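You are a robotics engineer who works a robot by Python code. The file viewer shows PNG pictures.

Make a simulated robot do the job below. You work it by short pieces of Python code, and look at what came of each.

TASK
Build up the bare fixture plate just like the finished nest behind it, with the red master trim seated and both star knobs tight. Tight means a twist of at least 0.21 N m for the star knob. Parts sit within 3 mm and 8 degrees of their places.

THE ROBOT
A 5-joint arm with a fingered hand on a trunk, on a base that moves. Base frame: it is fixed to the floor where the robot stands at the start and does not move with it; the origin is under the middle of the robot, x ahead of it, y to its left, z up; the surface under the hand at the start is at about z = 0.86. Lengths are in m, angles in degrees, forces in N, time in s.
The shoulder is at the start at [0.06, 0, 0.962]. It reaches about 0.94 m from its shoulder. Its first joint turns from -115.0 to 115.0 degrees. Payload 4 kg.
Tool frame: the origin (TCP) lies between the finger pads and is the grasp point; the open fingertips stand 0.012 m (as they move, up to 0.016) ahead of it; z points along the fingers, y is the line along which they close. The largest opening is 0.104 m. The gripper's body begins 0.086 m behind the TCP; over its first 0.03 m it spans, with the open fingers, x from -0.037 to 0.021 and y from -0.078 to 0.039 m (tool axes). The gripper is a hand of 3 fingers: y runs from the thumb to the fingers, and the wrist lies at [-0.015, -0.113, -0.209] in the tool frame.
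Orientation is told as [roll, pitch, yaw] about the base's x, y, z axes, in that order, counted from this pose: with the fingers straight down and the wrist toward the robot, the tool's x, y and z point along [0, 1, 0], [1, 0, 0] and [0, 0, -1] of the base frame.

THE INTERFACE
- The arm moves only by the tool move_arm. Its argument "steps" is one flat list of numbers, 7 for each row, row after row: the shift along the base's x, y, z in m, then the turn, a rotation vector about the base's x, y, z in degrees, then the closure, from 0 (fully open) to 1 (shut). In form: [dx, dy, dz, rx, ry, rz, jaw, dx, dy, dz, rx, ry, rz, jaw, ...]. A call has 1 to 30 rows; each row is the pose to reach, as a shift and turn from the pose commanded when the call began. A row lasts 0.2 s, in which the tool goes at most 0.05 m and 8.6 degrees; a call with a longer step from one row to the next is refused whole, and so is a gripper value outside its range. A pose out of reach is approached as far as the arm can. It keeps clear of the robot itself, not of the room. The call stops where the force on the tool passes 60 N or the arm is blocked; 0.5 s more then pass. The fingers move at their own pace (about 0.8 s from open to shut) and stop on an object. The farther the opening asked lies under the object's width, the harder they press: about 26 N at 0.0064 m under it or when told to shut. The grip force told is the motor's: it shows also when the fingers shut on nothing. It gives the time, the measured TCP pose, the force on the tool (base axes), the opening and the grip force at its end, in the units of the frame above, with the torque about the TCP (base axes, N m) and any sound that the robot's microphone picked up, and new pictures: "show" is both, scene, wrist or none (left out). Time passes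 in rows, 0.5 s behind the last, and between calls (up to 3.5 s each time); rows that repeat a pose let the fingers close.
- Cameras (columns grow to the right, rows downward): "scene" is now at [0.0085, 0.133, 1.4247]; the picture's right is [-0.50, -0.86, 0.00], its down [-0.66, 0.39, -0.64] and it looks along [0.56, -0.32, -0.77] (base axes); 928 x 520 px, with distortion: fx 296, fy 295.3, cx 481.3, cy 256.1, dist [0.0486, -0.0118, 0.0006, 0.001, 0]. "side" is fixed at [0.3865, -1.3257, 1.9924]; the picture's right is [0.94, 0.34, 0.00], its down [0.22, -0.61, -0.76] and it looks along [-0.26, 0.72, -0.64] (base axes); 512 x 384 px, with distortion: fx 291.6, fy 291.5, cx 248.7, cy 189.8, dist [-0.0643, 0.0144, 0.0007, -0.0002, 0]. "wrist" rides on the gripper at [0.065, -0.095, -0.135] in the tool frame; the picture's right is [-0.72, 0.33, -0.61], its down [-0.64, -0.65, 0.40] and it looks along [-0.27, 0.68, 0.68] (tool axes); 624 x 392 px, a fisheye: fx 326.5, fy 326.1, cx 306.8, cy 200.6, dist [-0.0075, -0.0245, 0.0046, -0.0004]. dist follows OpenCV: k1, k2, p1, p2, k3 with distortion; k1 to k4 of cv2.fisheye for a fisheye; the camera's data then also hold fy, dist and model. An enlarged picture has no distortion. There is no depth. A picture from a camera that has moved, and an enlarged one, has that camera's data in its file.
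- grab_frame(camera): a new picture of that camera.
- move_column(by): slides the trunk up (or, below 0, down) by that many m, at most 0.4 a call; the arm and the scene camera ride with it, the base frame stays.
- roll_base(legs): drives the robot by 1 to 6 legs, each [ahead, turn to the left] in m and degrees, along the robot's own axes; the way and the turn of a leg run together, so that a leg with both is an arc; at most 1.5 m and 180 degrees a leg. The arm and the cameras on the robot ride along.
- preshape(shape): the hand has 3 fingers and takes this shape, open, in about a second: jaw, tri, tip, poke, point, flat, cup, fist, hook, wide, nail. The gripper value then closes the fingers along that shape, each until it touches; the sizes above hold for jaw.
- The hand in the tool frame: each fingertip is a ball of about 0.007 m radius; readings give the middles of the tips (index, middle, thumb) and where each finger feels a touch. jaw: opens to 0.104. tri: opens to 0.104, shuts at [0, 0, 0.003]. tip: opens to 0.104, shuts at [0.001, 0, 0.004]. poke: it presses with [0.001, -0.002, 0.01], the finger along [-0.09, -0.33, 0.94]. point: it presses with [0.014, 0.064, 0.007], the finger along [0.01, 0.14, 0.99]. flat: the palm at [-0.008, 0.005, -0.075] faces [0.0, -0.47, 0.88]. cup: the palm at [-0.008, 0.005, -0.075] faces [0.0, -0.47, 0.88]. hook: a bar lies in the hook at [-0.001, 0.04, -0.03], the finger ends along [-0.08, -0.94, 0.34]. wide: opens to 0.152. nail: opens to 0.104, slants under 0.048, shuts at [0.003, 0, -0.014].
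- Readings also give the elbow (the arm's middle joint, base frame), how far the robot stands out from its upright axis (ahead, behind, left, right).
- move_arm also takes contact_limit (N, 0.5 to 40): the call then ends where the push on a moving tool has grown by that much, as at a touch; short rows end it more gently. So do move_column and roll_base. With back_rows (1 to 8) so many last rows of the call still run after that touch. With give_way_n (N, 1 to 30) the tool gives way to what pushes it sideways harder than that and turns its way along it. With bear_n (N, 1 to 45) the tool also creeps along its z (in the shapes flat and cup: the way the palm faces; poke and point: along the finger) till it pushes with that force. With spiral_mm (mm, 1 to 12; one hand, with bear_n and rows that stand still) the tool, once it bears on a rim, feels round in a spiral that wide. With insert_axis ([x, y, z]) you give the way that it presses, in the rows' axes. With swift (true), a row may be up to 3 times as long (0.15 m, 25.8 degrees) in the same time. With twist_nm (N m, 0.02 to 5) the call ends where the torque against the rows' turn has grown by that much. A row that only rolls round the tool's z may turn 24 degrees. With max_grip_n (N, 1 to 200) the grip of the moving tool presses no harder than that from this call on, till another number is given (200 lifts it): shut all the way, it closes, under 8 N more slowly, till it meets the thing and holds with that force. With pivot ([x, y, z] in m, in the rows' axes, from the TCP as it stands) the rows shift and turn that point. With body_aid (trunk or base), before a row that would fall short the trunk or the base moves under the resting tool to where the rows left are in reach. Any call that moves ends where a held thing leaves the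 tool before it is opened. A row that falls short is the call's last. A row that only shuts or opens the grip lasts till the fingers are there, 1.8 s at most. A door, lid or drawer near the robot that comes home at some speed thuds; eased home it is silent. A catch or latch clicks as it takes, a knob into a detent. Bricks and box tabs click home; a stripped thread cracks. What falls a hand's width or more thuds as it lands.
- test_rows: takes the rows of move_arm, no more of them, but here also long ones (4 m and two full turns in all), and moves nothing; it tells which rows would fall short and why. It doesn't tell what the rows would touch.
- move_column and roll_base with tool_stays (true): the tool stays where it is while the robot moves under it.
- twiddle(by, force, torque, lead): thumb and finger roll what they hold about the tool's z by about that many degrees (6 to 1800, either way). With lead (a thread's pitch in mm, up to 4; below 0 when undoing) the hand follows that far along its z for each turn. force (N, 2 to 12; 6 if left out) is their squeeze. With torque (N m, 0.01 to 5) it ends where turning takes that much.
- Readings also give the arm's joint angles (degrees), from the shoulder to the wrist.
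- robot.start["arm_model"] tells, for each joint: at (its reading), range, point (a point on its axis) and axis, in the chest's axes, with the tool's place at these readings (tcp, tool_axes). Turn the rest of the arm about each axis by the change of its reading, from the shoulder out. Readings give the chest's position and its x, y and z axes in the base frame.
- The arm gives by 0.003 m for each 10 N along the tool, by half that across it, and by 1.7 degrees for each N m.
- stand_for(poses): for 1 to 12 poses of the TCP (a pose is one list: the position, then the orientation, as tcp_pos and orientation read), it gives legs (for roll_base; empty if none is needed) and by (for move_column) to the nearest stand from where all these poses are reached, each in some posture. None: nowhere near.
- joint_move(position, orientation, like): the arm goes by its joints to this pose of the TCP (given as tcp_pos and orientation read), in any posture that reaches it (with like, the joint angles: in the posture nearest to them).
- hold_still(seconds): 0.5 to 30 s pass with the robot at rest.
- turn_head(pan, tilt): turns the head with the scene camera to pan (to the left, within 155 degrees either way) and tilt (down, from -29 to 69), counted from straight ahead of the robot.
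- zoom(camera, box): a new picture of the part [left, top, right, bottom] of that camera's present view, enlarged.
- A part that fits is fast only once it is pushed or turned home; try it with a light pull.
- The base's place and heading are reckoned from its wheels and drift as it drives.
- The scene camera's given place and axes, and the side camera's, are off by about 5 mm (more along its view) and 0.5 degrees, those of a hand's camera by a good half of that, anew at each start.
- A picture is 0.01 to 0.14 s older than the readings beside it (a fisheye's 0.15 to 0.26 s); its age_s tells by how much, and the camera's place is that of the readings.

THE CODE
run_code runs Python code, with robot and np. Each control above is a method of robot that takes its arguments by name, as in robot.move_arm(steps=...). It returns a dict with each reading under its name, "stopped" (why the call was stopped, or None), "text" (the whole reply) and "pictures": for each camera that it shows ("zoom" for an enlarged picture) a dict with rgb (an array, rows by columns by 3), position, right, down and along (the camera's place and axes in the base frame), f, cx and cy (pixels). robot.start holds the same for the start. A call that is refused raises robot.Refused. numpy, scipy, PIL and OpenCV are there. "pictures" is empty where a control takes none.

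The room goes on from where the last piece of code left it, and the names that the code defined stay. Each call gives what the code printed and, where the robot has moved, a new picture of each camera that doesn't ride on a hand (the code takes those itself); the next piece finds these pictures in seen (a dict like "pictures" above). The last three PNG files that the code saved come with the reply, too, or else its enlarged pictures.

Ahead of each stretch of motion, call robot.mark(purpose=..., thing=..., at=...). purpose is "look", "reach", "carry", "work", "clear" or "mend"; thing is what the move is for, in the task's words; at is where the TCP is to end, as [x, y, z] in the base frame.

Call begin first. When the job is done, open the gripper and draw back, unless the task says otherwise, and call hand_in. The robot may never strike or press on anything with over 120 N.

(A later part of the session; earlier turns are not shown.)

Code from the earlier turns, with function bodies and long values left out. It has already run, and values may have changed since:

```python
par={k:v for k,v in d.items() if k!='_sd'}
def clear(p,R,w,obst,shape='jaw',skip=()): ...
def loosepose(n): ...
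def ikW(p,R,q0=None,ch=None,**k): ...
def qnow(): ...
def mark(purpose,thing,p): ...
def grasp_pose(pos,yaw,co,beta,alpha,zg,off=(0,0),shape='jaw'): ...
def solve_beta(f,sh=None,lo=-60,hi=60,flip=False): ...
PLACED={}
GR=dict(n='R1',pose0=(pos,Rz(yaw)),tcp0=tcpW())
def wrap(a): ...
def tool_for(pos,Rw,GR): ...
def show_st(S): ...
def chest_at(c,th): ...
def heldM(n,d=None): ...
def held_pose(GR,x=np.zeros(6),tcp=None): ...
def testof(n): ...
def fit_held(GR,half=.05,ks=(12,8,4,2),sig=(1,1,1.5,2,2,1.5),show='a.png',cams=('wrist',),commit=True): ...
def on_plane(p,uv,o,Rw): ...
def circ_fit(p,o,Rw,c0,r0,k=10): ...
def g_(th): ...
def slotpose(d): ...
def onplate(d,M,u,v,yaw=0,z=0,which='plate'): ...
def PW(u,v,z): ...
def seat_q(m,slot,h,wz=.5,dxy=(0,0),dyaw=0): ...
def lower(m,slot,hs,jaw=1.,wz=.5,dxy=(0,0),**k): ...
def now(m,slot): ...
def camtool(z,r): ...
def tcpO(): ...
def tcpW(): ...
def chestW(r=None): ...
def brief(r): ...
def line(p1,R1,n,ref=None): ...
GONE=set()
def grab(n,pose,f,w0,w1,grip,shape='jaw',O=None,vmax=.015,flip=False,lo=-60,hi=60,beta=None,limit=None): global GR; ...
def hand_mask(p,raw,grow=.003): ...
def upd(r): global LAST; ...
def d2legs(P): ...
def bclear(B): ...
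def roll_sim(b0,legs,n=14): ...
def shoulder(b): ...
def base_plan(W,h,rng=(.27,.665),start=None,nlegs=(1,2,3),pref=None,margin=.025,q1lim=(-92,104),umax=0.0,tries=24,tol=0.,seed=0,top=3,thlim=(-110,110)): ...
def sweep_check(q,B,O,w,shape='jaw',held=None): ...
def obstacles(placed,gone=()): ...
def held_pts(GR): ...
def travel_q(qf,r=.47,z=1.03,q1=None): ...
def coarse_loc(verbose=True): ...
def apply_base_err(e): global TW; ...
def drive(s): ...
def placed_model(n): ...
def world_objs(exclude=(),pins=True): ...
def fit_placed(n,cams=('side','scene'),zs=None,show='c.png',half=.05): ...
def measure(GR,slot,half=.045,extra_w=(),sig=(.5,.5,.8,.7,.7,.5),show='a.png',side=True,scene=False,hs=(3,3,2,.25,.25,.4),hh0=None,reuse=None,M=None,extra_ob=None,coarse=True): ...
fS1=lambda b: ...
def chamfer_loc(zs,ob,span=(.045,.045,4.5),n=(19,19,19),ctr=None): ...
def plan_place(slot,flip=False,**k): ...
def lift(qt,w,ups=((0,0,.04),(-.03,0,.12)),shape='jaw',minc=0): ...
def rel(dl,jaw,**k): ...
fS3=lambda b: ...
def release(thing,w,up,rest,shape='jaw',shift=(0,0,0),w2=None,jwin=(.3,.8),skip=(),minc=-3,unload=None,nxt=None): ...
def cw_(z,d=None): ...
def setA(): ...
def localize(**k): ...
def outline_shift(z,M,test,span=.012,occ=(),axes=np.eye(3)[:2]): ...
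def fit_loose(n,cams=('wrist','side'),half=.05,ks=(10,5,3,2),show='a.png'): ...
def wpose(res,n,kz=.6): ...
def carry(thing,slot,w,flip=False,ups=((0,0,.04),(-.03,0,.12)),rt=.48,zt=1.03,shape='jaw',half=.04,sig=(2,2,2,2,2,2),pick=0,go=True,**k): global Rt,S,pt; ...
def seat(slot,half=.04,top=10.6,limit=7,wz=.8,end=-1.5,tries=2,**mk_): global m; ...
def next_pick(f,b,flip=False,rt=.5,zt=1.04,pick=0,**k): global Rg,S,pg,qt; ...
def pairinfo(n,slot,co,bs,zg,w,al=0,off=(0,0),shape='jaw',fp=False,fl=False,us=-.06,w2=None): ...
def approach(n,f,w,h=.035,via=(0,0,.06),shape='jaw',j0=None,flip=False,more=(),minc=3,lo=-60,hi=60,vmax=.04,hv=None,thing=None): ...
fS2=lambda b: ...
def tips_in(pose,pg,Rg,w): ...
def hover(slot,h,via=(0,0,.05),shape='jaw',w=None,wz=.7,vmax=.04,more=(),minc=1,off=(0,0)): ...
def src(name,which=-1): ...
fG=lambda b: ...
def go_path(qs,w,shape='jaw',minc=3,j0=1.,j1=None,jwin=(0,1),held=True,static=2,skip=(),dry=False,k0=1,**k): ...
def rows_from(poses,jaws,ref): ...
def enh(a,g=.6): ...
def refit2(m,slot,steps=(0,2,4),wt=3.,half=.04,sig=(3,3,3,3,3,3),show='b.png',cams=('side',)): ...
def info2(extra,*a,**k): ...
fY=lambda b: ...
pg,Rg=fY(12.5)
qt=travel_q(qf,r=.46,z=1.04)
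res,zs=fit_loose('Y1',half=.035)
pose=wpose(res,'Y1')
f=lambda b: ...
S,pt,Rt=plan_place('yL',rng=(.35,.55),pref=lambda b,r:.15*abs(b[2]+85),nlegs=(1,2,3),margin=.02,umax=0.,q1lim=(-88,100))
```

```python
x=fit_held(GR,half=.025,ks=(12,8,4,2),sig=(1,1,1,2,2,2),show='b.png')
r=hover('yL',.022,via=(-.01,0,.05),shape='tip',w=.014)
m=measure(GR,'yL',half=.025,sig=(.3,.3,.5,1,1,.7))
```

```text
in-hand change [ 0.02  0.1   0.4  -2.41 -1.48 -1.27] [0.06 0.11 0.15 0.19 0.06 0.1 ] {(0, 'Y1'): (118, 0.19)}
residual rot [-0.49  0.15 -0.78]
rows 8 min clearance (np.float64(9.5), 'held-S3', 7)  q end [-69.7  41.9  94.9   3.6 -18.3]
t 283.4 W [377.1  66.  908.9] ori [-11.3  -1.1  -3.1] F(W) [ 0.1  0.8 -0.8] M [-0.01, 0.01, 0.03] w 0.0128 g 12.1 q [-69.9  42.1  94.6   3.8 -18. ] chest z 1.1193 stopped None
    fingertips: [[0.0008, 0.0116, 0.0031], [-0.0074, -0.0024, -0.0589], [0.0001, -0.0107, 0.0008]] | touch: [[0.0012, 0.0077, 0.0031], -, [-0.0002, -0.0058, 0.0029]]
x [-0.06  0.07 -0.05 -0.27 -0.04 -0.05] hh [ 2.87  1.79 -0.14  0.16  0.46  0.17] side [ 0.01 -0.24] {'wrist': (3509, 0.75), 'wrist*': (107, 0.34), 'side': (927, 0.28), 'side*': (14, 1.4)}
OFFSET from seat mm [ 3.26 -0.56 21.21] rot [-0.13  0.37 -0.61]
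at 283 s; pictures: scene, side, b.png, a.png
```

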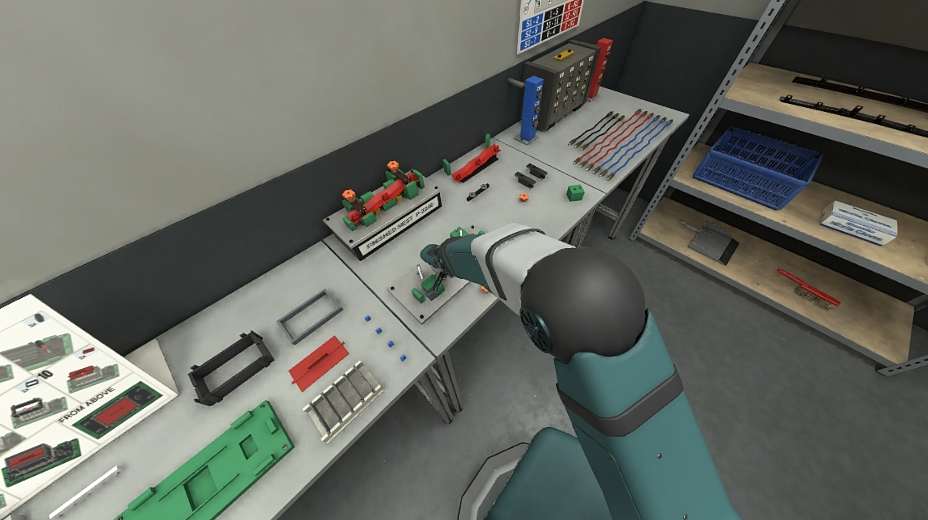

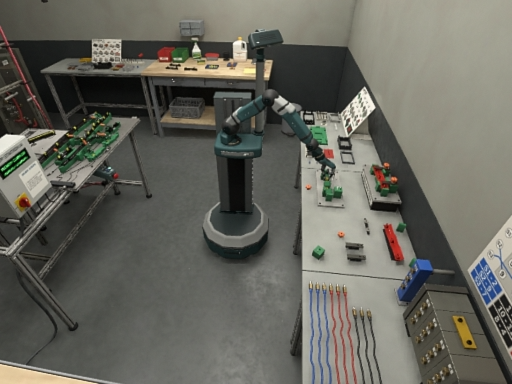

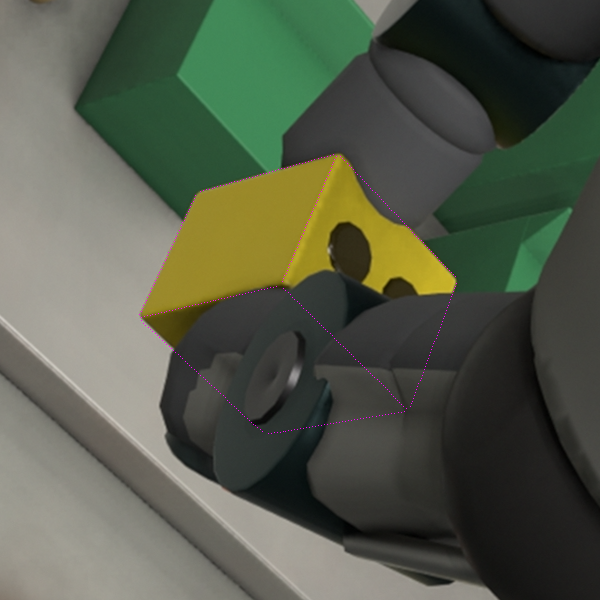

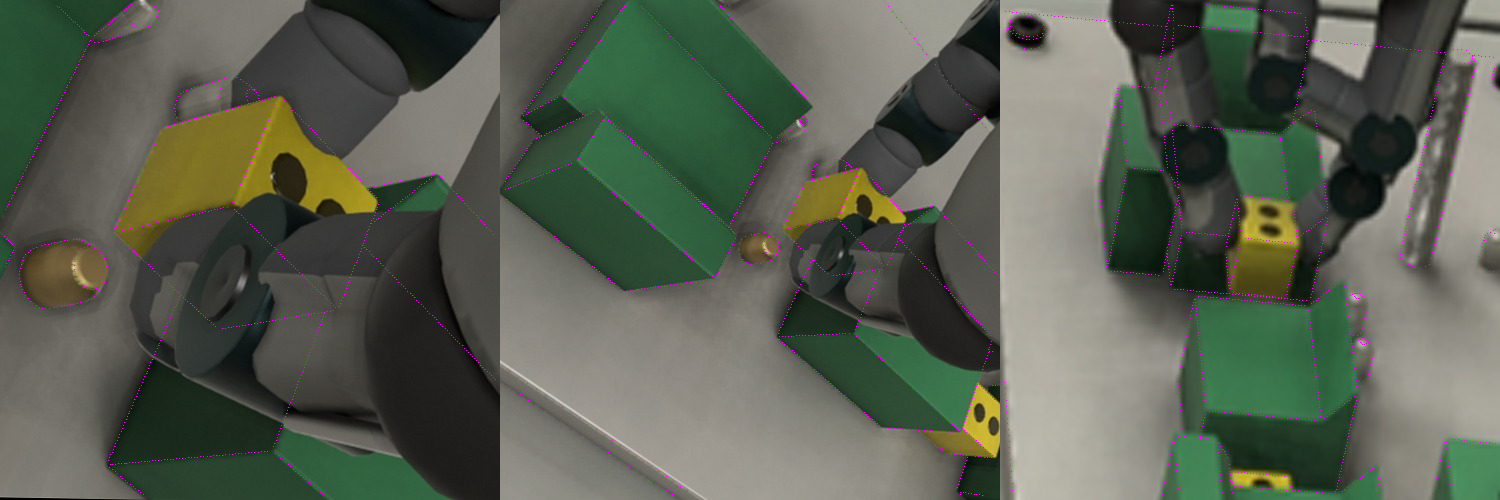

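```python
refit2(m,'yL',steps=(-3,-1.5,0,1.5),half=.025,wt=2.)
refit2(m,'yL',steps=(-.5,0,.5),half=.025,wt=2.)
```

```text
-3 [-0.37  0.65  0.87 -0.01  0.16 -0.08] {(0, 'Y1'): (104, 0.19), (1, 'Y1'): (10, 0.47)}
-1.5 [-0.37  0.64  0.87 -0.01  0.16 -0.08] {(0, 'Y1'): (104, 0.19), (1, 'Y1'): (10, 0.56)}
0 [-0.37  0.64  0.86 -0.01  0.16 -0.08] {(0, 'Y1'): (104, 0.19), (1, 'Y1'): (10, 0.56)}
1.5 [-0.36  0.64  0.86 -0.01  0.16 -0.08] {(0, 'Y1'): (104, 0.19), (1, 'Y1'): (10, 0.64)}
OFFSET [ 3.89 -1.08 20.43] rot [ 0.03  0.37 -0.53]
-0.5 [-0.03  0.06  0.08  0.02  0.02  0.  ] {(0, 'Y1'): (104, 0.2), (1, 'Y1'): (11, 0.46)}
0 [-0.03  0.06  0.08  0.02  0.02  0.  ] {(0, 'Y1'): (104, 0.19), (1, 'Y1'): (11, 0.46)}
0.5 [-0.03  0.06  0.08  0.02  0.02 -0.  ] {(0, 'Y1'): (104, 0.19), (1, 'Y1'): (11, 0.46)}
OFFSET [ 3.94 -1.12 20.36] rot [ 0.05  0.39 -0.53]
at 283 s; pictures: b.png
```

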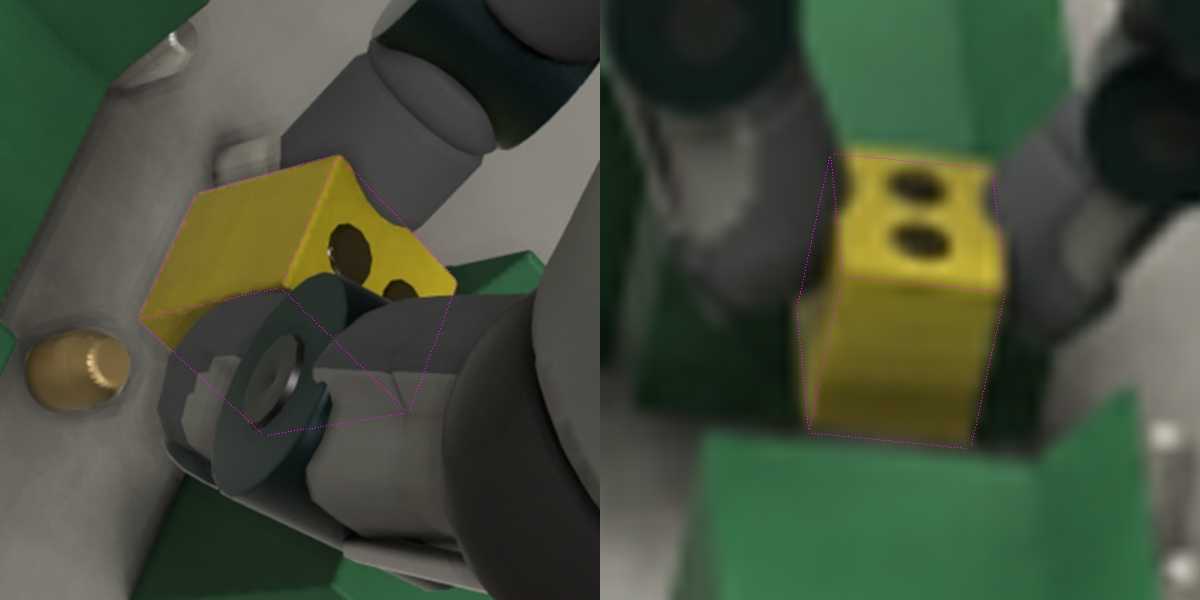

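```python
r=lower(m,'yL',[18,13,10,9.3,8.5,7,5,3,1,0,-1.2],wz=.8,dxy=(.1,-.2),contact_limit=5)
print(r['text'].split('\n')[-2:])
m=measure(GR,'yL',half=.025,sig=(.4,.4,.5,1.5,1.5,1.5),hh0=m['d']['hh'])
```

```text
residual rot [-0.31  0.1  -0.38] q [-69.8  43.8  95.8   0.5 -18.4]
t 285.8 W [372.   69.9 895.1] ori [-11.7  -1.5  -2.6] F(W) [0.4 0.6 2.3] M [0.0, -0.02, -0.03] w 0.0128 g 11.9 q [-70.   42.7  96.5   0.8 -18.5] chest z 1.1193 stopped stopped in row 9: the force on the tool changed by as much as was asked; the commanded pose now lies on the row's line, as far along as the tool got
    fingertips: [[0.0008, 0.0116, 0.0031], [-0.0074, -0.0024, -0.0589], [0.0001, -0.0107, 0.0008]] | touch: [[0.0003, 0.0084, 0.0033], -, [-0.0001, -0.0055, 0.0028]] | stopped in row 9: the force on the tool changed by as much as was asked; the commanded pose now lies on the row's line, as far along as the tool got
by readings: offset [-1.02  2.6   6.62] rot [-0.35 -0.03 -0.04]
['head pan, tilt: [40.1, 52.1]', "stopped in row 9: the force on the tool changed by as much as was asked; the commanded pose now lies on the row's line, as far along as the tool got"]
x [-0.02  0.1  -0.09 -0.02 -2.1   0.16] hh [1.94 1.15 0.71 0.11 0.56 0.19] side [ 0.07 -0.16] {'wrist': (3293, 0.77), 'wrist*': (67, 0.23), 'side': (920, 0.29), 'side*': (6, 0.26)}
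OFFSET from seat mm [-1.9   1.37  7.66] rot [-2.5   0.11 -0.2 ]
at 286 s; pictures: scene, side, a.png
```

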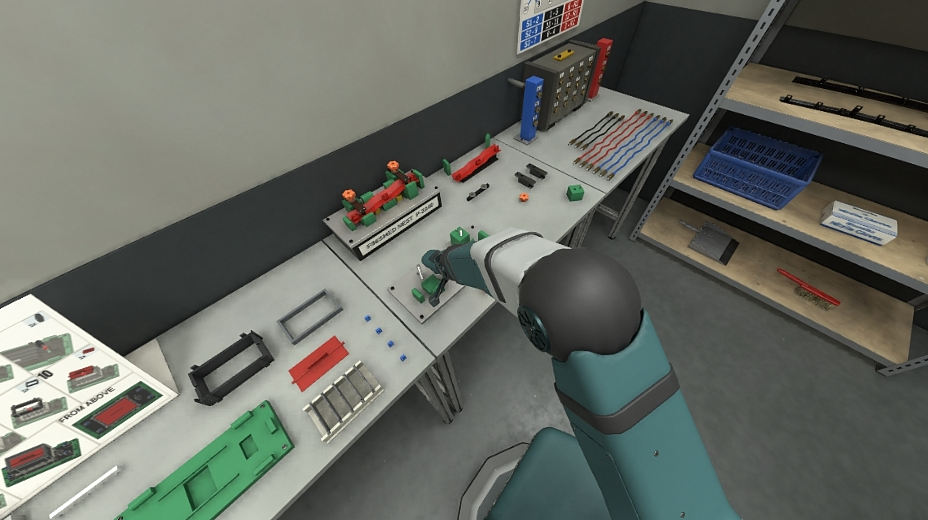

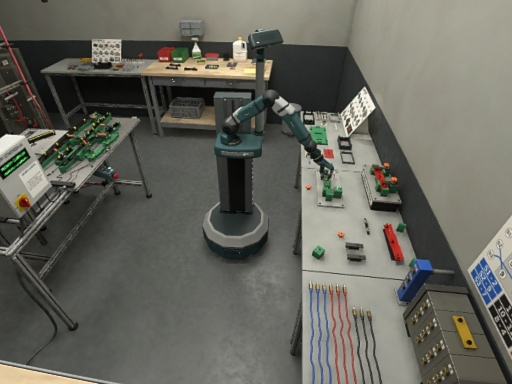

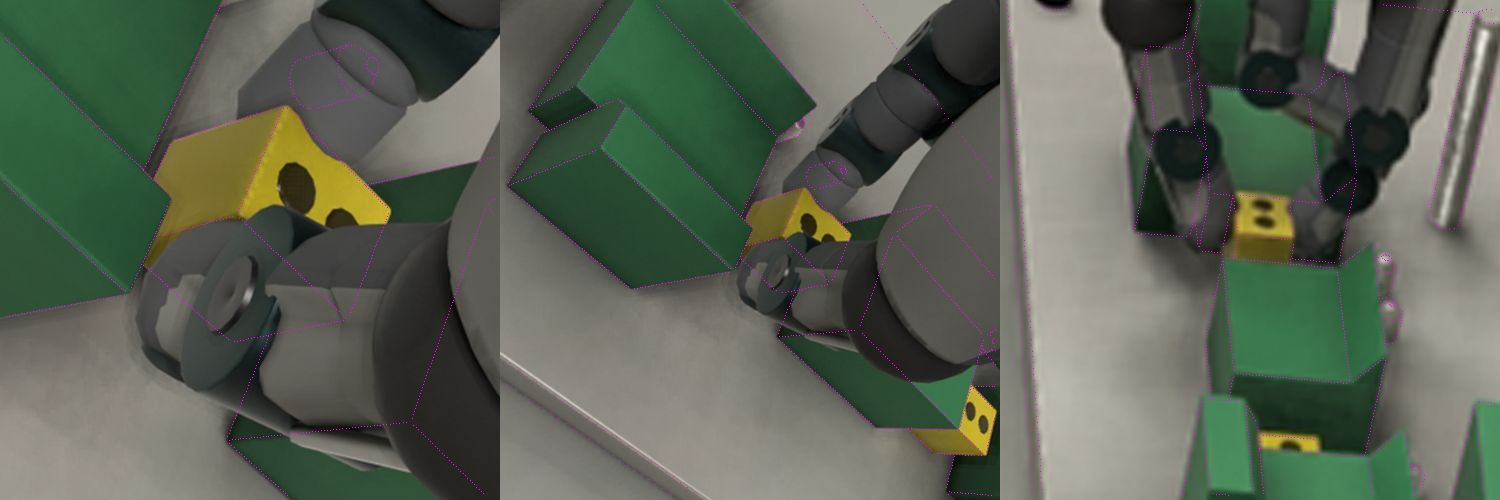

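```python
refit2(m,'yL',steps=(0,),half=.025,wt=2.,sig=(1,1,1,2,2,2))
r=lower(m,'yL',[9.6,9.4,9.4,9.4],wz=.8)
m=measure(GR,'yL',half=.025,sig=(.3,.3,.4,1,1,1),hh0=m['d']['hh'])
```

```text
0 [-0.    0.01 -0.02 -0.09 -0.13 -0.08] {(0, 'Y1'): (72, 0.15), (1, 'Y1'): (5, 0.11)}
OFFSET [-1.87  1.34  7.7 ] rot [-2.64  0.04 -0.11]
residual rot [-1.41  0.44 -1.73] q [-69.8  42.9  95.3   2.5 -16.7]
t 286.6 W [373.6  69.1 894.7] ori [-10.3  -0.8  -4.4] F(W) [-0.8 -0.7  0.8] M [0.02, -0.03, -0.01] w 0.0128 g 11.9 q [-69.9  43.   95.1   2.8 -16.4] chest z 1.1193 stopped None
    mean force: [-0.22, -0.18, 0.29] | fingertips: [[0.0008, 0.0116, 0.0031], [-0.0074, -0.0024, -0.0589], [0.0001, -0.0107, 0.0008]] | touch: [[0.0013, 0.0081, 0.0031], -, [-0.0012, -0.0066, 0.0033]]
by readings: offset [-0.56  0.92  7.24] rot [-1.27  0.69 -1.87]
x [ 0.02 -0.14  0.13  0.43  2.2  -0.31] hh [2.7  1.28 2.35 0.25 0.44 0.26] side [ 0.07 -0.18] {'wrist': (3309, 0.83), 'wrist*': (86, 0.33), 'side': (911, 0.3), 'side*': (6, 0.33)}
OFFSET from seat mm [0.02 1.71 8.64] rot [ 1.11  0.93 -1.53]
at 287 s; pictures: scene, side, b.png, a.png
```

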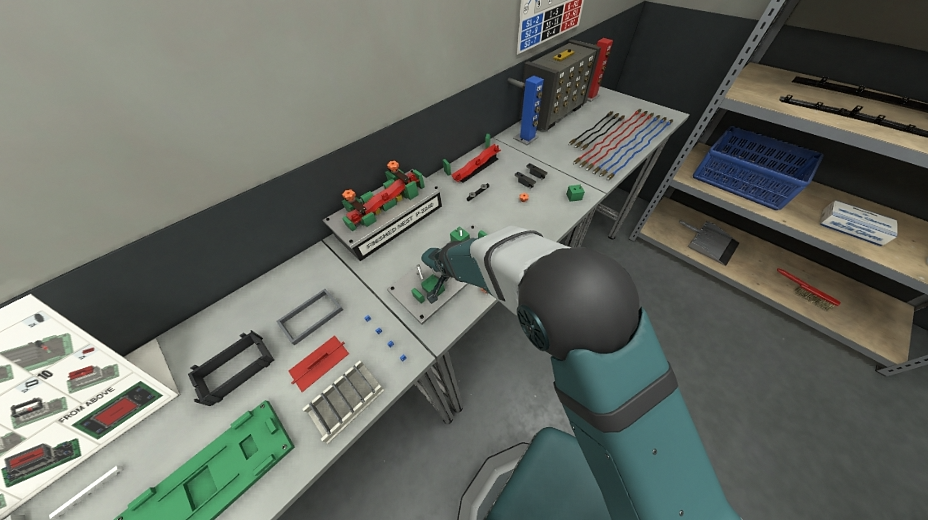

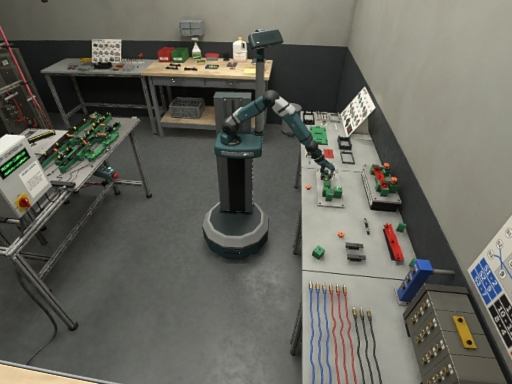

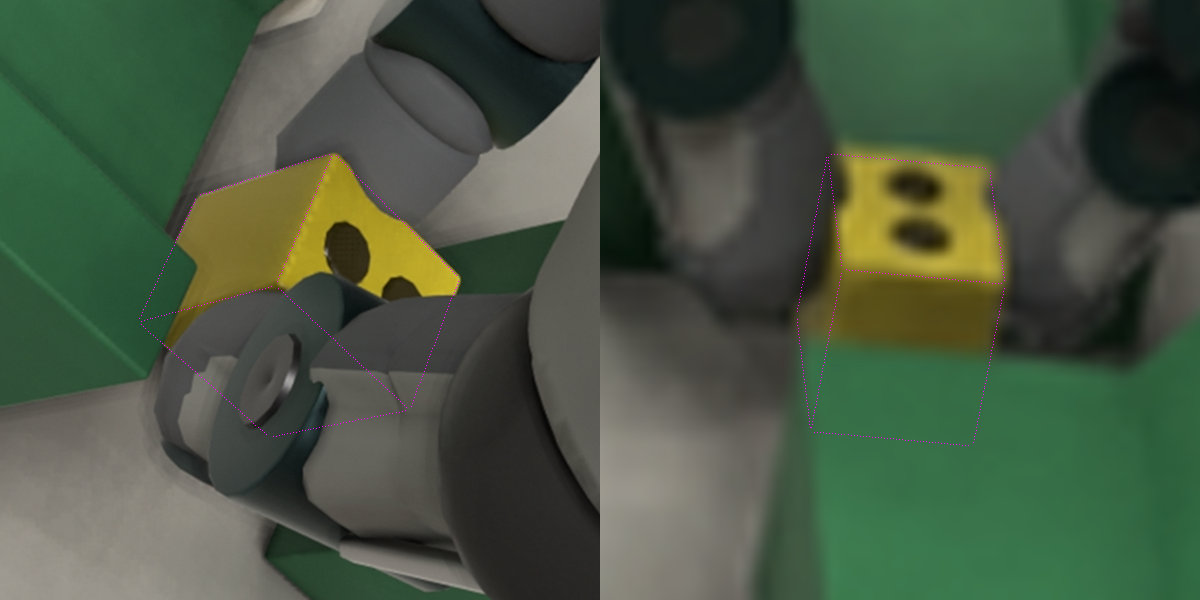

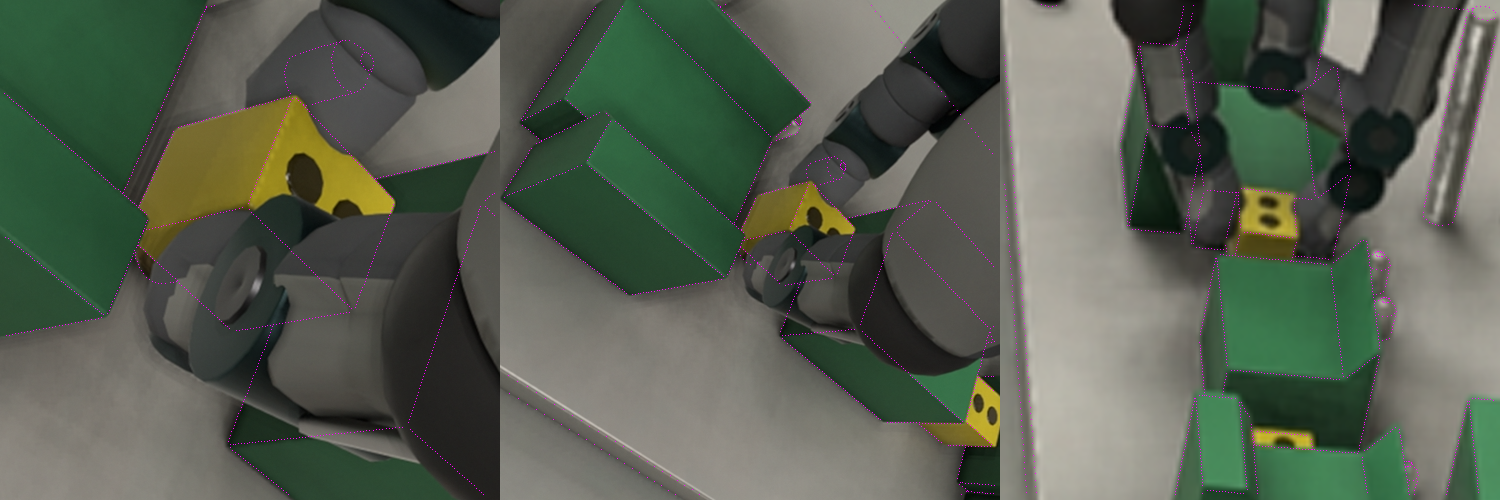

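```python
r=lower(m,'yL',[9.0,9.0,8.6,8,7,5,3,1,0,-1.2],wz=.8,dxy=(0,-.3),contact_limit=6)
print(r['text'].split('\n')[-2:])
m=measure(GR,'yL',half=.025,sig=(.4,.4,.5,1.5,1.5,1.5),hh0=m['d']['hh'])
```

```text
residual rot [-0.2   0.06 -0.25] q [-69.8  44.   96.1  -0.3 -18.1]
t 288.9 W [374.9  65.7 889.9] ori [-11.9  -2.1  -3. ] F(W) [-0.8  2.5  3.4] M [-0.01, 0.03, -0.03] w 0.013 g 12.0 q [-69.8  43.8  96.1  -0.5 -18.2] chest z 1.1193 stopped None
    fingertips: [[0.0008, 0.0116, 0.0031], [-0.0074, -0.0024, -0.0589], [0.0004, -0.0118, 0.0023]] | touch: [[0.0005, 0.0084, 0.0033], -, [0.0004, -0.0057, 0.0034]]
by readings: offset [ 1.74 -2.11  3.92] rot [-0.47 -0.29 -0.19]
['chest axes: [[0.3465, -0.938, 0.0002], [0.938, 0.3465, -0.0001], [0.0, 0.0002, 1.0]]', 'head pan, tilt: [40.1, 52.1]']
x [ 0.22  0.03  0.06 -2.17  2.49  1.02] hh [ 1.59  1.49 -0.19  0.28  0.51  0.13] side [ 0.11 -0.23] {'wrist': (3224, 0.78), 'wrist*': (72, 0.42), 'side': (926, 0.3)}
OFFSET from seat mm [ 1.29 -1.07  1.26] rot [ 1.95 -2.67 -0.83]
at 289 s; pictures: scene, side, a.png
```

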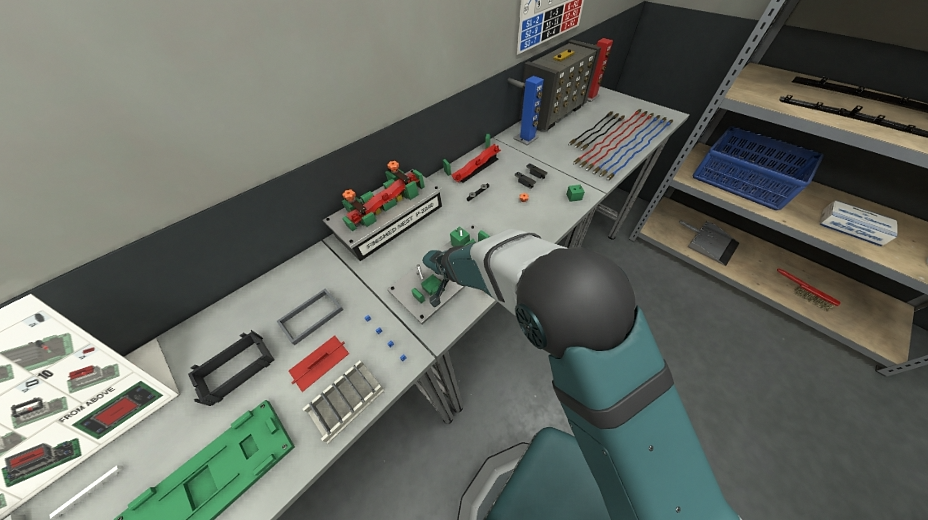

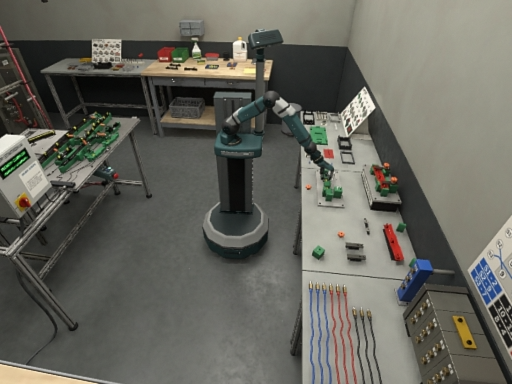

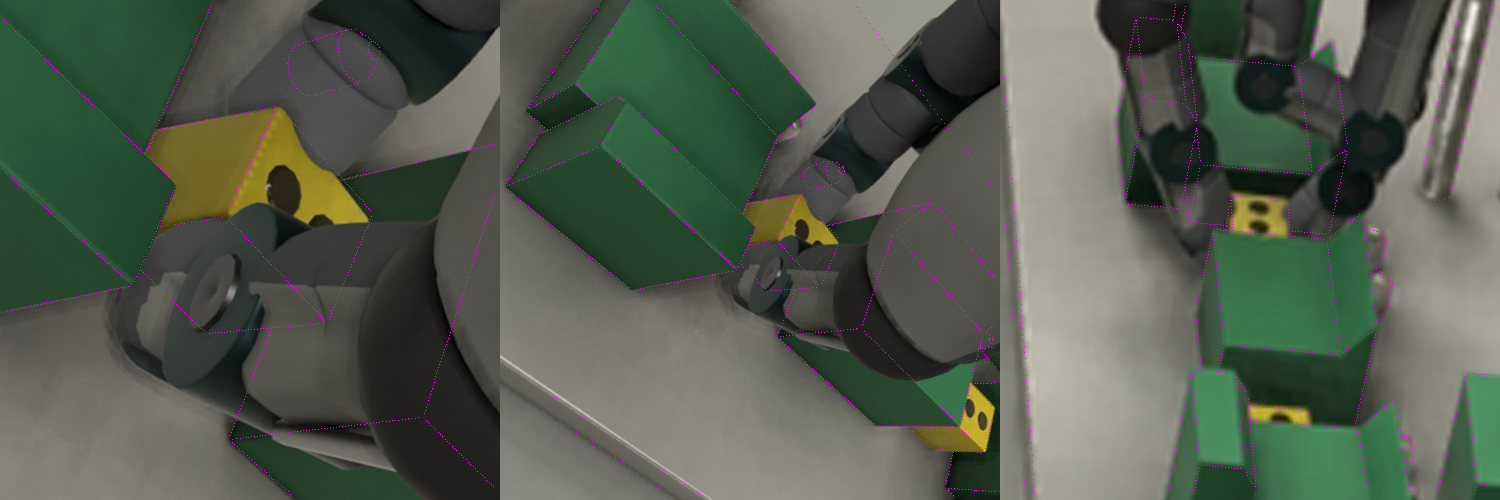

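```python
mark('work','yellow sensor',tcpW()[0]-[0,0,.002])
r=rel([(-.4,.7,-.8),(-.5,.9,-1.6),(-.5,.9,-2.4),(-.5,.9,-2.8)],1.,contact_limit=7)
print(r['text'])
m=measure(GR,'yL',half=.025,sig=(.4,.4,.5,1.5,1.5,1.5),hh0=m['d']['hh'])
```

```text
t 290.0 W [375.   67.4 885.8] ori [-11.7  -2.2  -3.1] F(W) [1.7 0.2 5.8] M [-0.01, 0.02, -0.01] w 0.0136 g 12.1 q [-69.8  43.9  96.3  -1.  -18.1] chest z 1.1193 stopped None
    fingertips: [[0.0008, 0.0116, 0.0031], [-0.0074, -0.0024, -0.0589], [0.0011, -0.0115, 0.0029]] | touch: [[0.0011, 0.0076, 0.0025], -, [0.0007, -0.0064, 0.0026]] | heard: snap
time_s: 290.0
tcp_pos: [0.3257, 0.1692, 0.8874]
orientation: [-11.7, -2.3, 14.4]
wrist_force: [1.6, 0.7, 5.8]
ft_torque: [-0.01, 0.02, -0.01]
gripper_width: 0.0136
grasp_force: 12.1
shape: tip
fingertips: [[0.0008, 0.0116, 0.0031], [-0.0074, -0.0024, -0.0589], [0.0011, -0.0115, 0.0029]]
touch: [[0.0011, 0.0076, 0.0025], -, [0.0007, -0.0064, 0.0026]]
joint angles: [-69.8, 43.9, 0.0, 96.3, 0.0, -1.0, -18.1]
elbow: [-0.0523, 0.1669, 1.3401]
joints allow a turn about the tool's z of: [0.0, 0.0]
trunk travel left (down, up): [-0.633, 0.357]
robot x, y, heading: [-0.3353, 0.2184, -69.7]
stands out: [0.303, 0.286, 0.646, 0.326]
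chest position: [-0.3371, 0.2205, 1.1193]
chest axes: [[0.3465, -0.938, 0.0003], [0.938, 0.3465, 0.0], [-0.0001, 0.0003, 1.0]]
head pan, tilt: [40.1, 52.1]
heard: snap
x [-0.06  0.04 -0.09  0.5  -0.62  0.32] hh [1.48 0.72 1.56 0.1  0.48 0.24] side [ 0.02 -0.22] {'wrist': (3388, 0.77), 'wrist*': (62, 0.61), 'side': (922, 0.27)}
OFFSET from seat mm [ 1.22 -0.38 -1.01] rot [ 1.35 -2.35 -1.23]
at 290 s; pictures: scene, side, a.png
```

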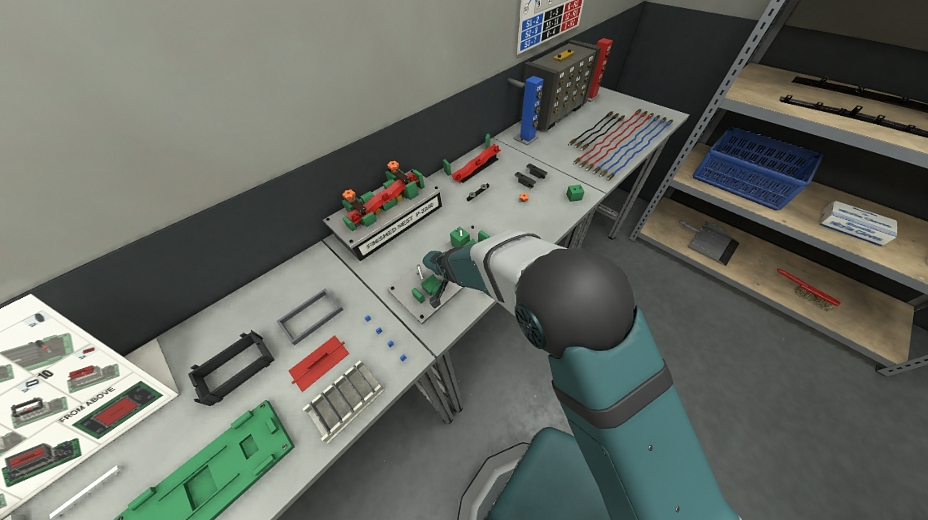

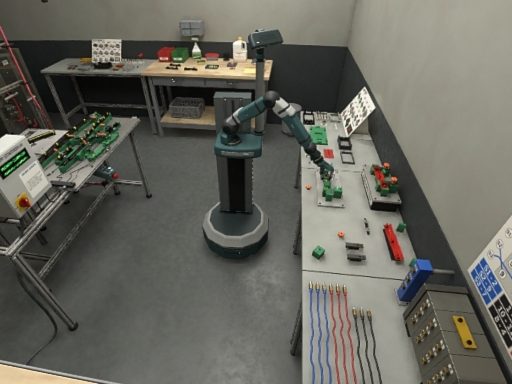

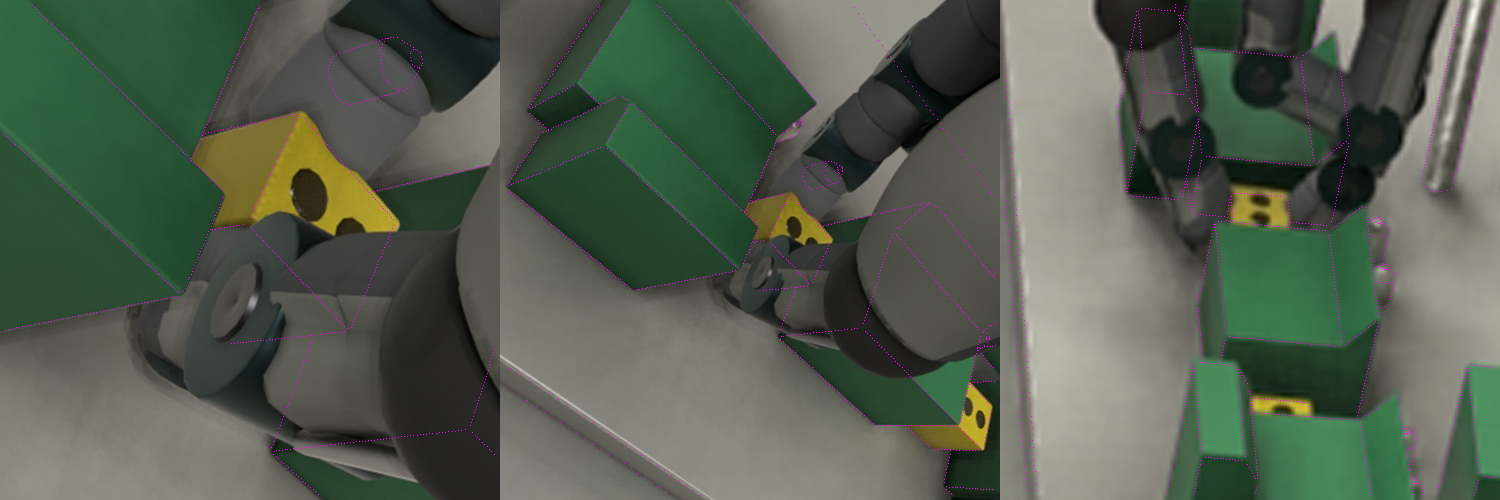

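```python
r=rel([(-.2,0,1.3),(-.3,0,2.6),(-.3,0,2.9),(-.3,0,2.9),(-.3,0,2.9)],1.)
PLACED['Y1']='yL'
for al in (0,5):
    pairinfo('G5','bR',180,(45,50,55,60),.041,.024,al=al,w2=.016,us=-.03)
    pairinfo('G6','bR',180,(25,30,35,40),.041,.024,al=al,w2=.016,us=-.03)
```

```text
t 291.0 W [374.8  68.  886. ] ori [-11.6  -2.1  -3.1] F(W) [ 2.5 -0.9  2.7] M [0.0, -0.04, -0.03] w 0.0143 g 11.6 q [-69.9  43.7  96.4  -0.9 -18.1] chest z 1.1193 stopped None
    mean force: [2.37, 0.67, 2.6] | fingertips: [[0.0008, 0.0116, 0.0031], [-0.0074, -0.0024, -0.0589], [0.0001, -0.0112, 0.0022]] | touch: [[0.0005, 0.0082, 0.0032], -, [-0.0005, -0.0065, 0.0022]]
G5 bR b 45 | az 30.8 v -0.71 r 0.700 wall:21.8 T:27.2 table:28.7 | az -43.9 v 0.44 r 0.452 R1:5.6 S3:9.4 S1:12.2
G5 bR b 50 | az 28.5 v -0.67 r 0.670 wall:22.4 T:24.9 table:28.3 | az -46.2 v 0.48 r 0.471 R1:6.2 S3:8.5 S1:12.2
G5 bR b 55 | az 26.6 v -0.64 r 0.645 T:22.5 wall:23 table:28 | az -48.1 v 0.52 r 0.488 R1:6.8 S3:7.7 S1:12.1
G5 bR b 60 | az 25.0 v -0.61 r 0.624 T:19.7 W2:22.6 bar:22.9 | az -49.7 v 0.55 r 0.504 S3:6.9 R1:7.6 S1:12.1
G6 bR b 25 | az 2.5 v -0.54 r 0.630 wall:0.3 T:22.8 table:30.6 | az -30.0 v 0.25 r 0.375 R1:3.7 S3:11.1 S1:12.3
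G6 bR b 30 | az -1.8 v -0.48 r 0.621 wall:2.2 T:20.5 table:30.1 | az -34.3 v 0.30 r 0.394 R1:4.1 S3:10.7 S1:12.3
G6 bR b 35 | az -5.5 v -0.42 r 0.615 wall:4.1 T:18.2 table:29.6 | az -38.0 v 0.35 r 0.413 R1:4.5 S3:10.3 S1:12.3
G6 bR b 40 | az -8.7 v -0.38 r 0.611 wall:5.9 T:15.8 table:29.1 | az -41.2 v 0.40 r 0.433 R1:5 S3:9.8 S1:12.2
G5 bR b 45 | az 35.9 v -0.81 r 0.745 wall:22.9 T:26.3 table:29.9 | az -38.9 v 0.37 r 0.395 R1:6.5 S3:9.6 S1:11.2
G5 bR b 50 | az 33.6 v -0.76 r 0.710 wall:23.6 T:24.2 table:29.4 | az -41.1 v 0.40 r 0.408 R1:7.2 S3:8.9 S1:11.1
G5 bR b 55 | az 31.7 v -0.73 r 0.682 T:21.6 wall:24.3 table:28.9 | az -43.0 v 0.43 r 0.421 R1:7.9 S3:8.3 S1:11
G5 bR b 60 | az 30.1 v -0.69 r 0.659 T:18.9 bar:23.2 wall:25.1 | az -44.6 v 0.46 r 0.433 S3:7.6 R1:8.7 S1:10.9
G6 bR b 25 | az 6.7 v -0.60 r 0.621 wall:4 T:21.9 table:32.1 | az -25.9 v 0.21 r 0.341 R1:4.3 S3:11.1 S1:11.7
G6 bR b 30 | az 2.8 v -0.54 r 0.609 wall:6 T:19.8 table:31.5 | az -29.8 v 0.25 r 0.354 R1:4.7 S3:10.8 S1:11.6
G6 bR b 35 | az -0.7 v -0.49 r 0.600 wall:8 T:17.6 table:30.9 | az -33.2 v 0.29 r 0.367 R1:5.3 S3:10.4 S1:11.5
G6 bR b 40 | az -3.7 v -0.45 r 0.593 wall:9.9 T:14.9 table:30.4 | az -36.2 v 0.33 r 0.381 R1:5.8 S3:10.1 S1:11.3
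at 291 s; pictures: scene, side
```

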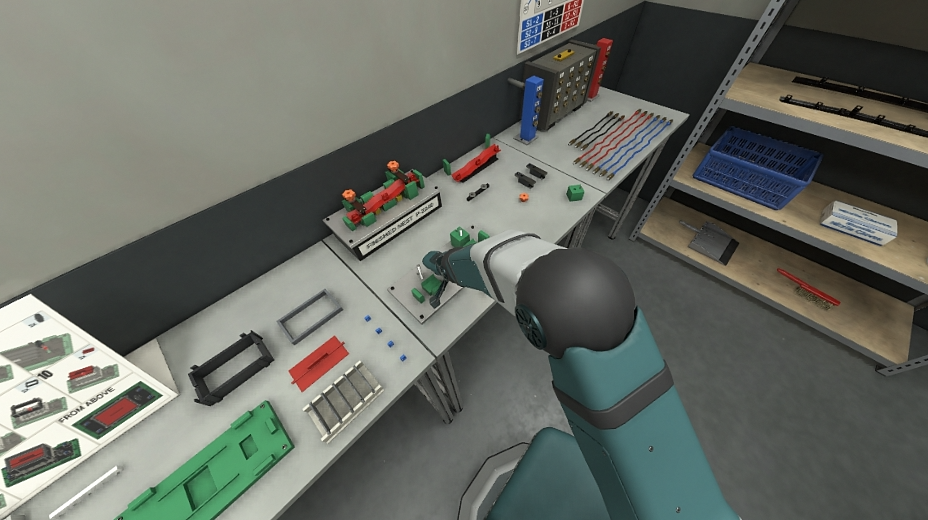

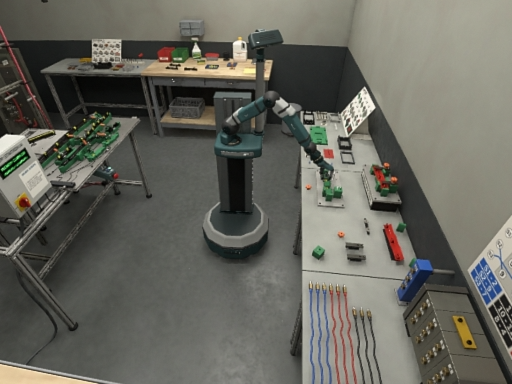

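```python
r=rel([(-.3,0,1.),(-.5,0,2.),(-.5,0,2.4),(-.5,0,2.4),(-.5,0,2.4)],1.,contact_limit=6)
```

```text
t 292.2 W [375.   67.4 887.3] ori [-11.7  -2.1  -3.2] F(W) [ 2.1  0.2 -1.6] M [0.0, 0.02, 0.0] w 0.014 g 12.1 q [-69.9  43.6  96.5  -0.6 -18.1] chest z 1.121 stopped None
    mean force: [2.95, -0.24, -1.51] | fingertips: [[0.0016, 0.0137, 0.003], [-0.0074, -0.0024, -0.0589], [0.0001, -0.0112, 0.0022]] | touch: [[0.0011, 0.0089, 0.003], -, [-0.0004, -0.0055, 0.0022]]
at 292 s; pictures: scene, side
```

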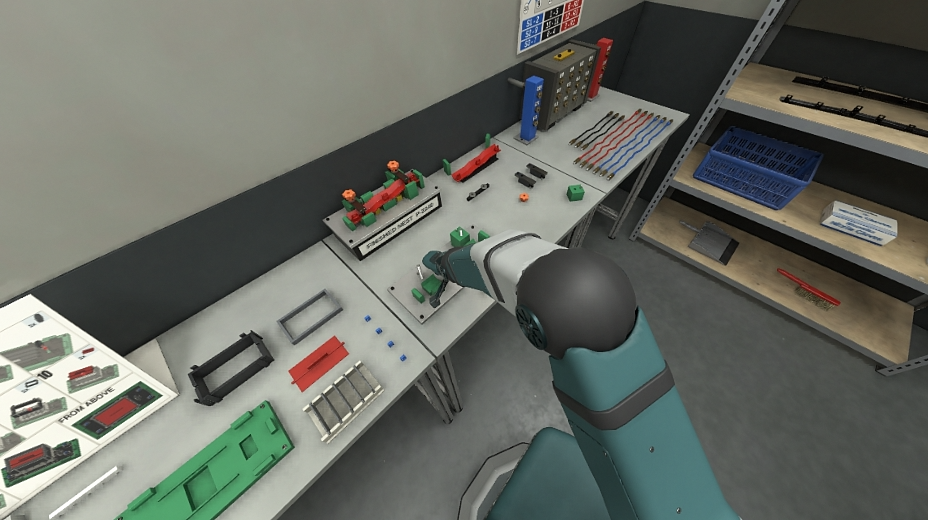

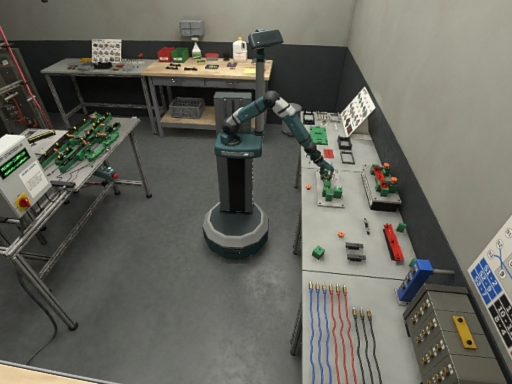

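```python
fG=lambda b:grasp_pose(*loosepose('G5'),180,b,0,.041)
s=next_pick(fG,55,rng=(.6,.652),nlegs=(1,2,3),margin=.018,umax=0.,q1lim=(-90,100),rt=.56,zt=1.04)
print(qt.round(1))
```

```text
0 cost 1.81 legs [[0.706, 2.609], [0.247, 44.346]] end [ -0.082  -0.601 -40.38 ] r 0.652 q1 -67 clear 0.034
1 cost 1.91 legs [[0.602, 1.649], [0.242, 19.998], [0.107, 25.431]] end [ -0.082  -0.601 -40.257] r 0.652 q1 -67 clear 0.034
2 cost 4.59 legs [[0.218, 170.0], [-1.026, 12.845], [0.052, -66.452]] end [-0.089 -0.669 29.057] r 0.652 q1 2 clear 0.022
pick q [-67.   71.2  51.5  -5.4 -67.2]
sweep clearance (np.float64(101.7), 'G1') tcp u 0.28..0.48 v -0.64..-0.01 z 1.040
[-67.   15.3 129.  -27.  -67.2]
at 292 s; pictures: none, as the robot has not moved
```

```python
r=release('yellow sensor',.022,(0,0,.05),[qt],shape='tip',w2=.104,jwin=(.35,1),skip=('Y1',),minc=0)
print(r['text'].split('\n')[-1])
fit_placed('Y1',half=.035)
```

```text
rows 10 min clearance (np.float64(13.8), 'S3', 0)  q end [-67.   15.3 129.  -27.  -67.2]
t 295.7 W [ 274.7   36.8 1042.6] ori [-55.    0.   26.9] F(W) [0.3 0.5 0.1] M [0.04, 0.01, 0.0] w 0.0972 g 0.0 q [-66.8  14.5 129.2 -26.4 -67.3] chest z 1.1202 stopped None
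    fingertips: [[-0.0003, 0.0581, 0.0025], [-0.0098, -0.0038, -0.047], [0.0001, -0.0586, 0.0019]]
head pan, tilt: [40.1, 52.1]
Y1 in yL du,dv,dyaw,dz [-0.33  0.19 -3.7   0.77] sd [0.2  0.13 0.47 0.34] {'side': (5, 0.32), 'scene': (50, 0.08)}
at 298 s; pictures: scene, side, c.png
```

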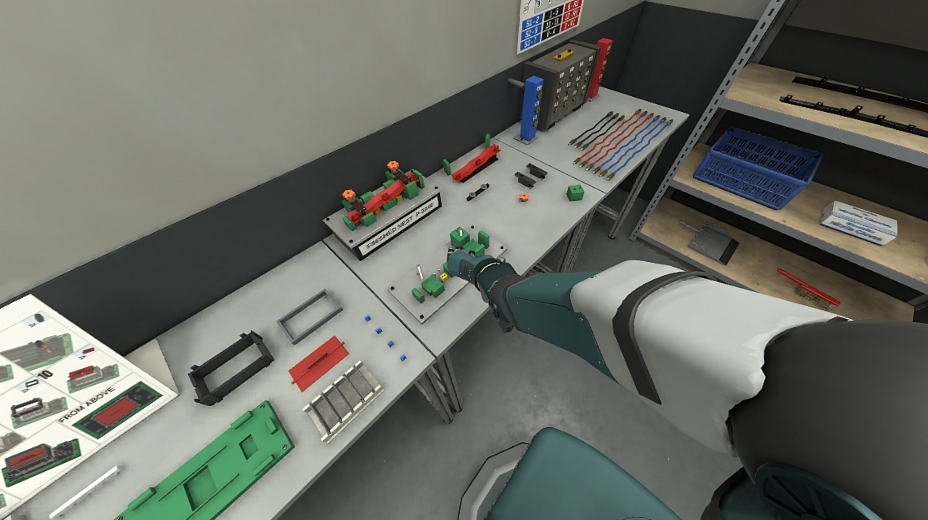

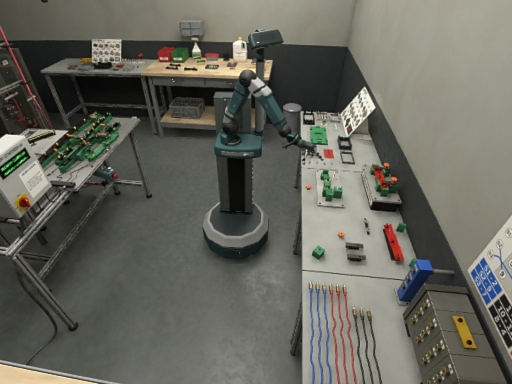

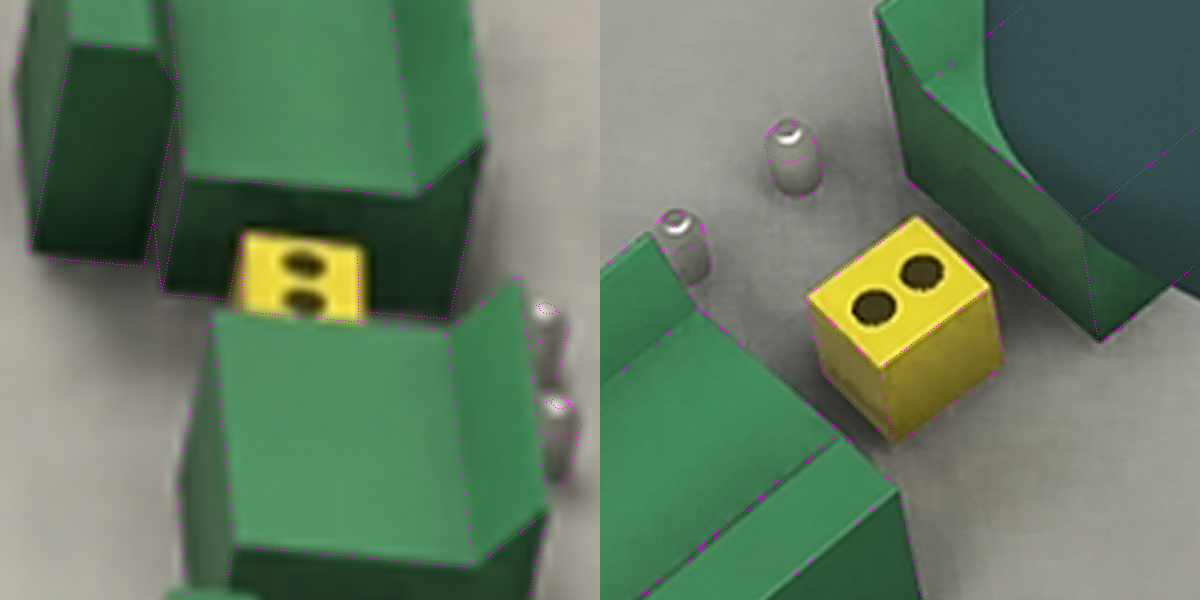

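```python
print({k:par[k].round(2).tolist() for k in par if k[0]=='a' and len(k)==3})
mark('reach','tall back guide',pg)
r=upd(robot.preshape(shape='jaw'))
r=drive(s); localize()
b=solve_beta(fG,lo=20,hi=75); pg,Rg=fG(b); print(b,ikW(pg,Rg,q0=qnow()))
```

```text
{'aR1': [0.28, 0.34, -1.43, -0.13], 'aY2': [0.03, -0.08, 0.26, 0.09], 'aS1': [-0.14, 0.19, 0.89, 0.09], 'aS3': [-0.29, 0.46, -0.35, 0.37], 'aG3': [0.32, 0.1, 0.08, 0.11], 'aS2': [0.31, -0.0, 0.13, 0.33], 'aG1': [0.34, -0.04, -0.67, -0.8], 'aG2': [0.0, 0.0, 0.0, 0.0], 'aG4': [-0.04, 0.2, 0.35, 0.15], 'aY1': [-0.33, 0.19, -3.7, 0.77]}
t 304.5 stopped None planned [ -0.082  -0.601 -40.38 ] odo [ -0.081  -0.577 -37.492]
base [ -0.082  -0.585 -39.006] odometry error [-0.94 -7.96 -1.51] chamfer 0.66 n 2636 med 0.32
57.697273019629364 (array([-64.9843,  69.225 ,  56.773 , -10.7305, -69.1678]), np.float64(1.8741197744722258e-09), array([0.0013, 0.0006, 0.0028]))
at 305 s; pictures: scene, side, b.png
```

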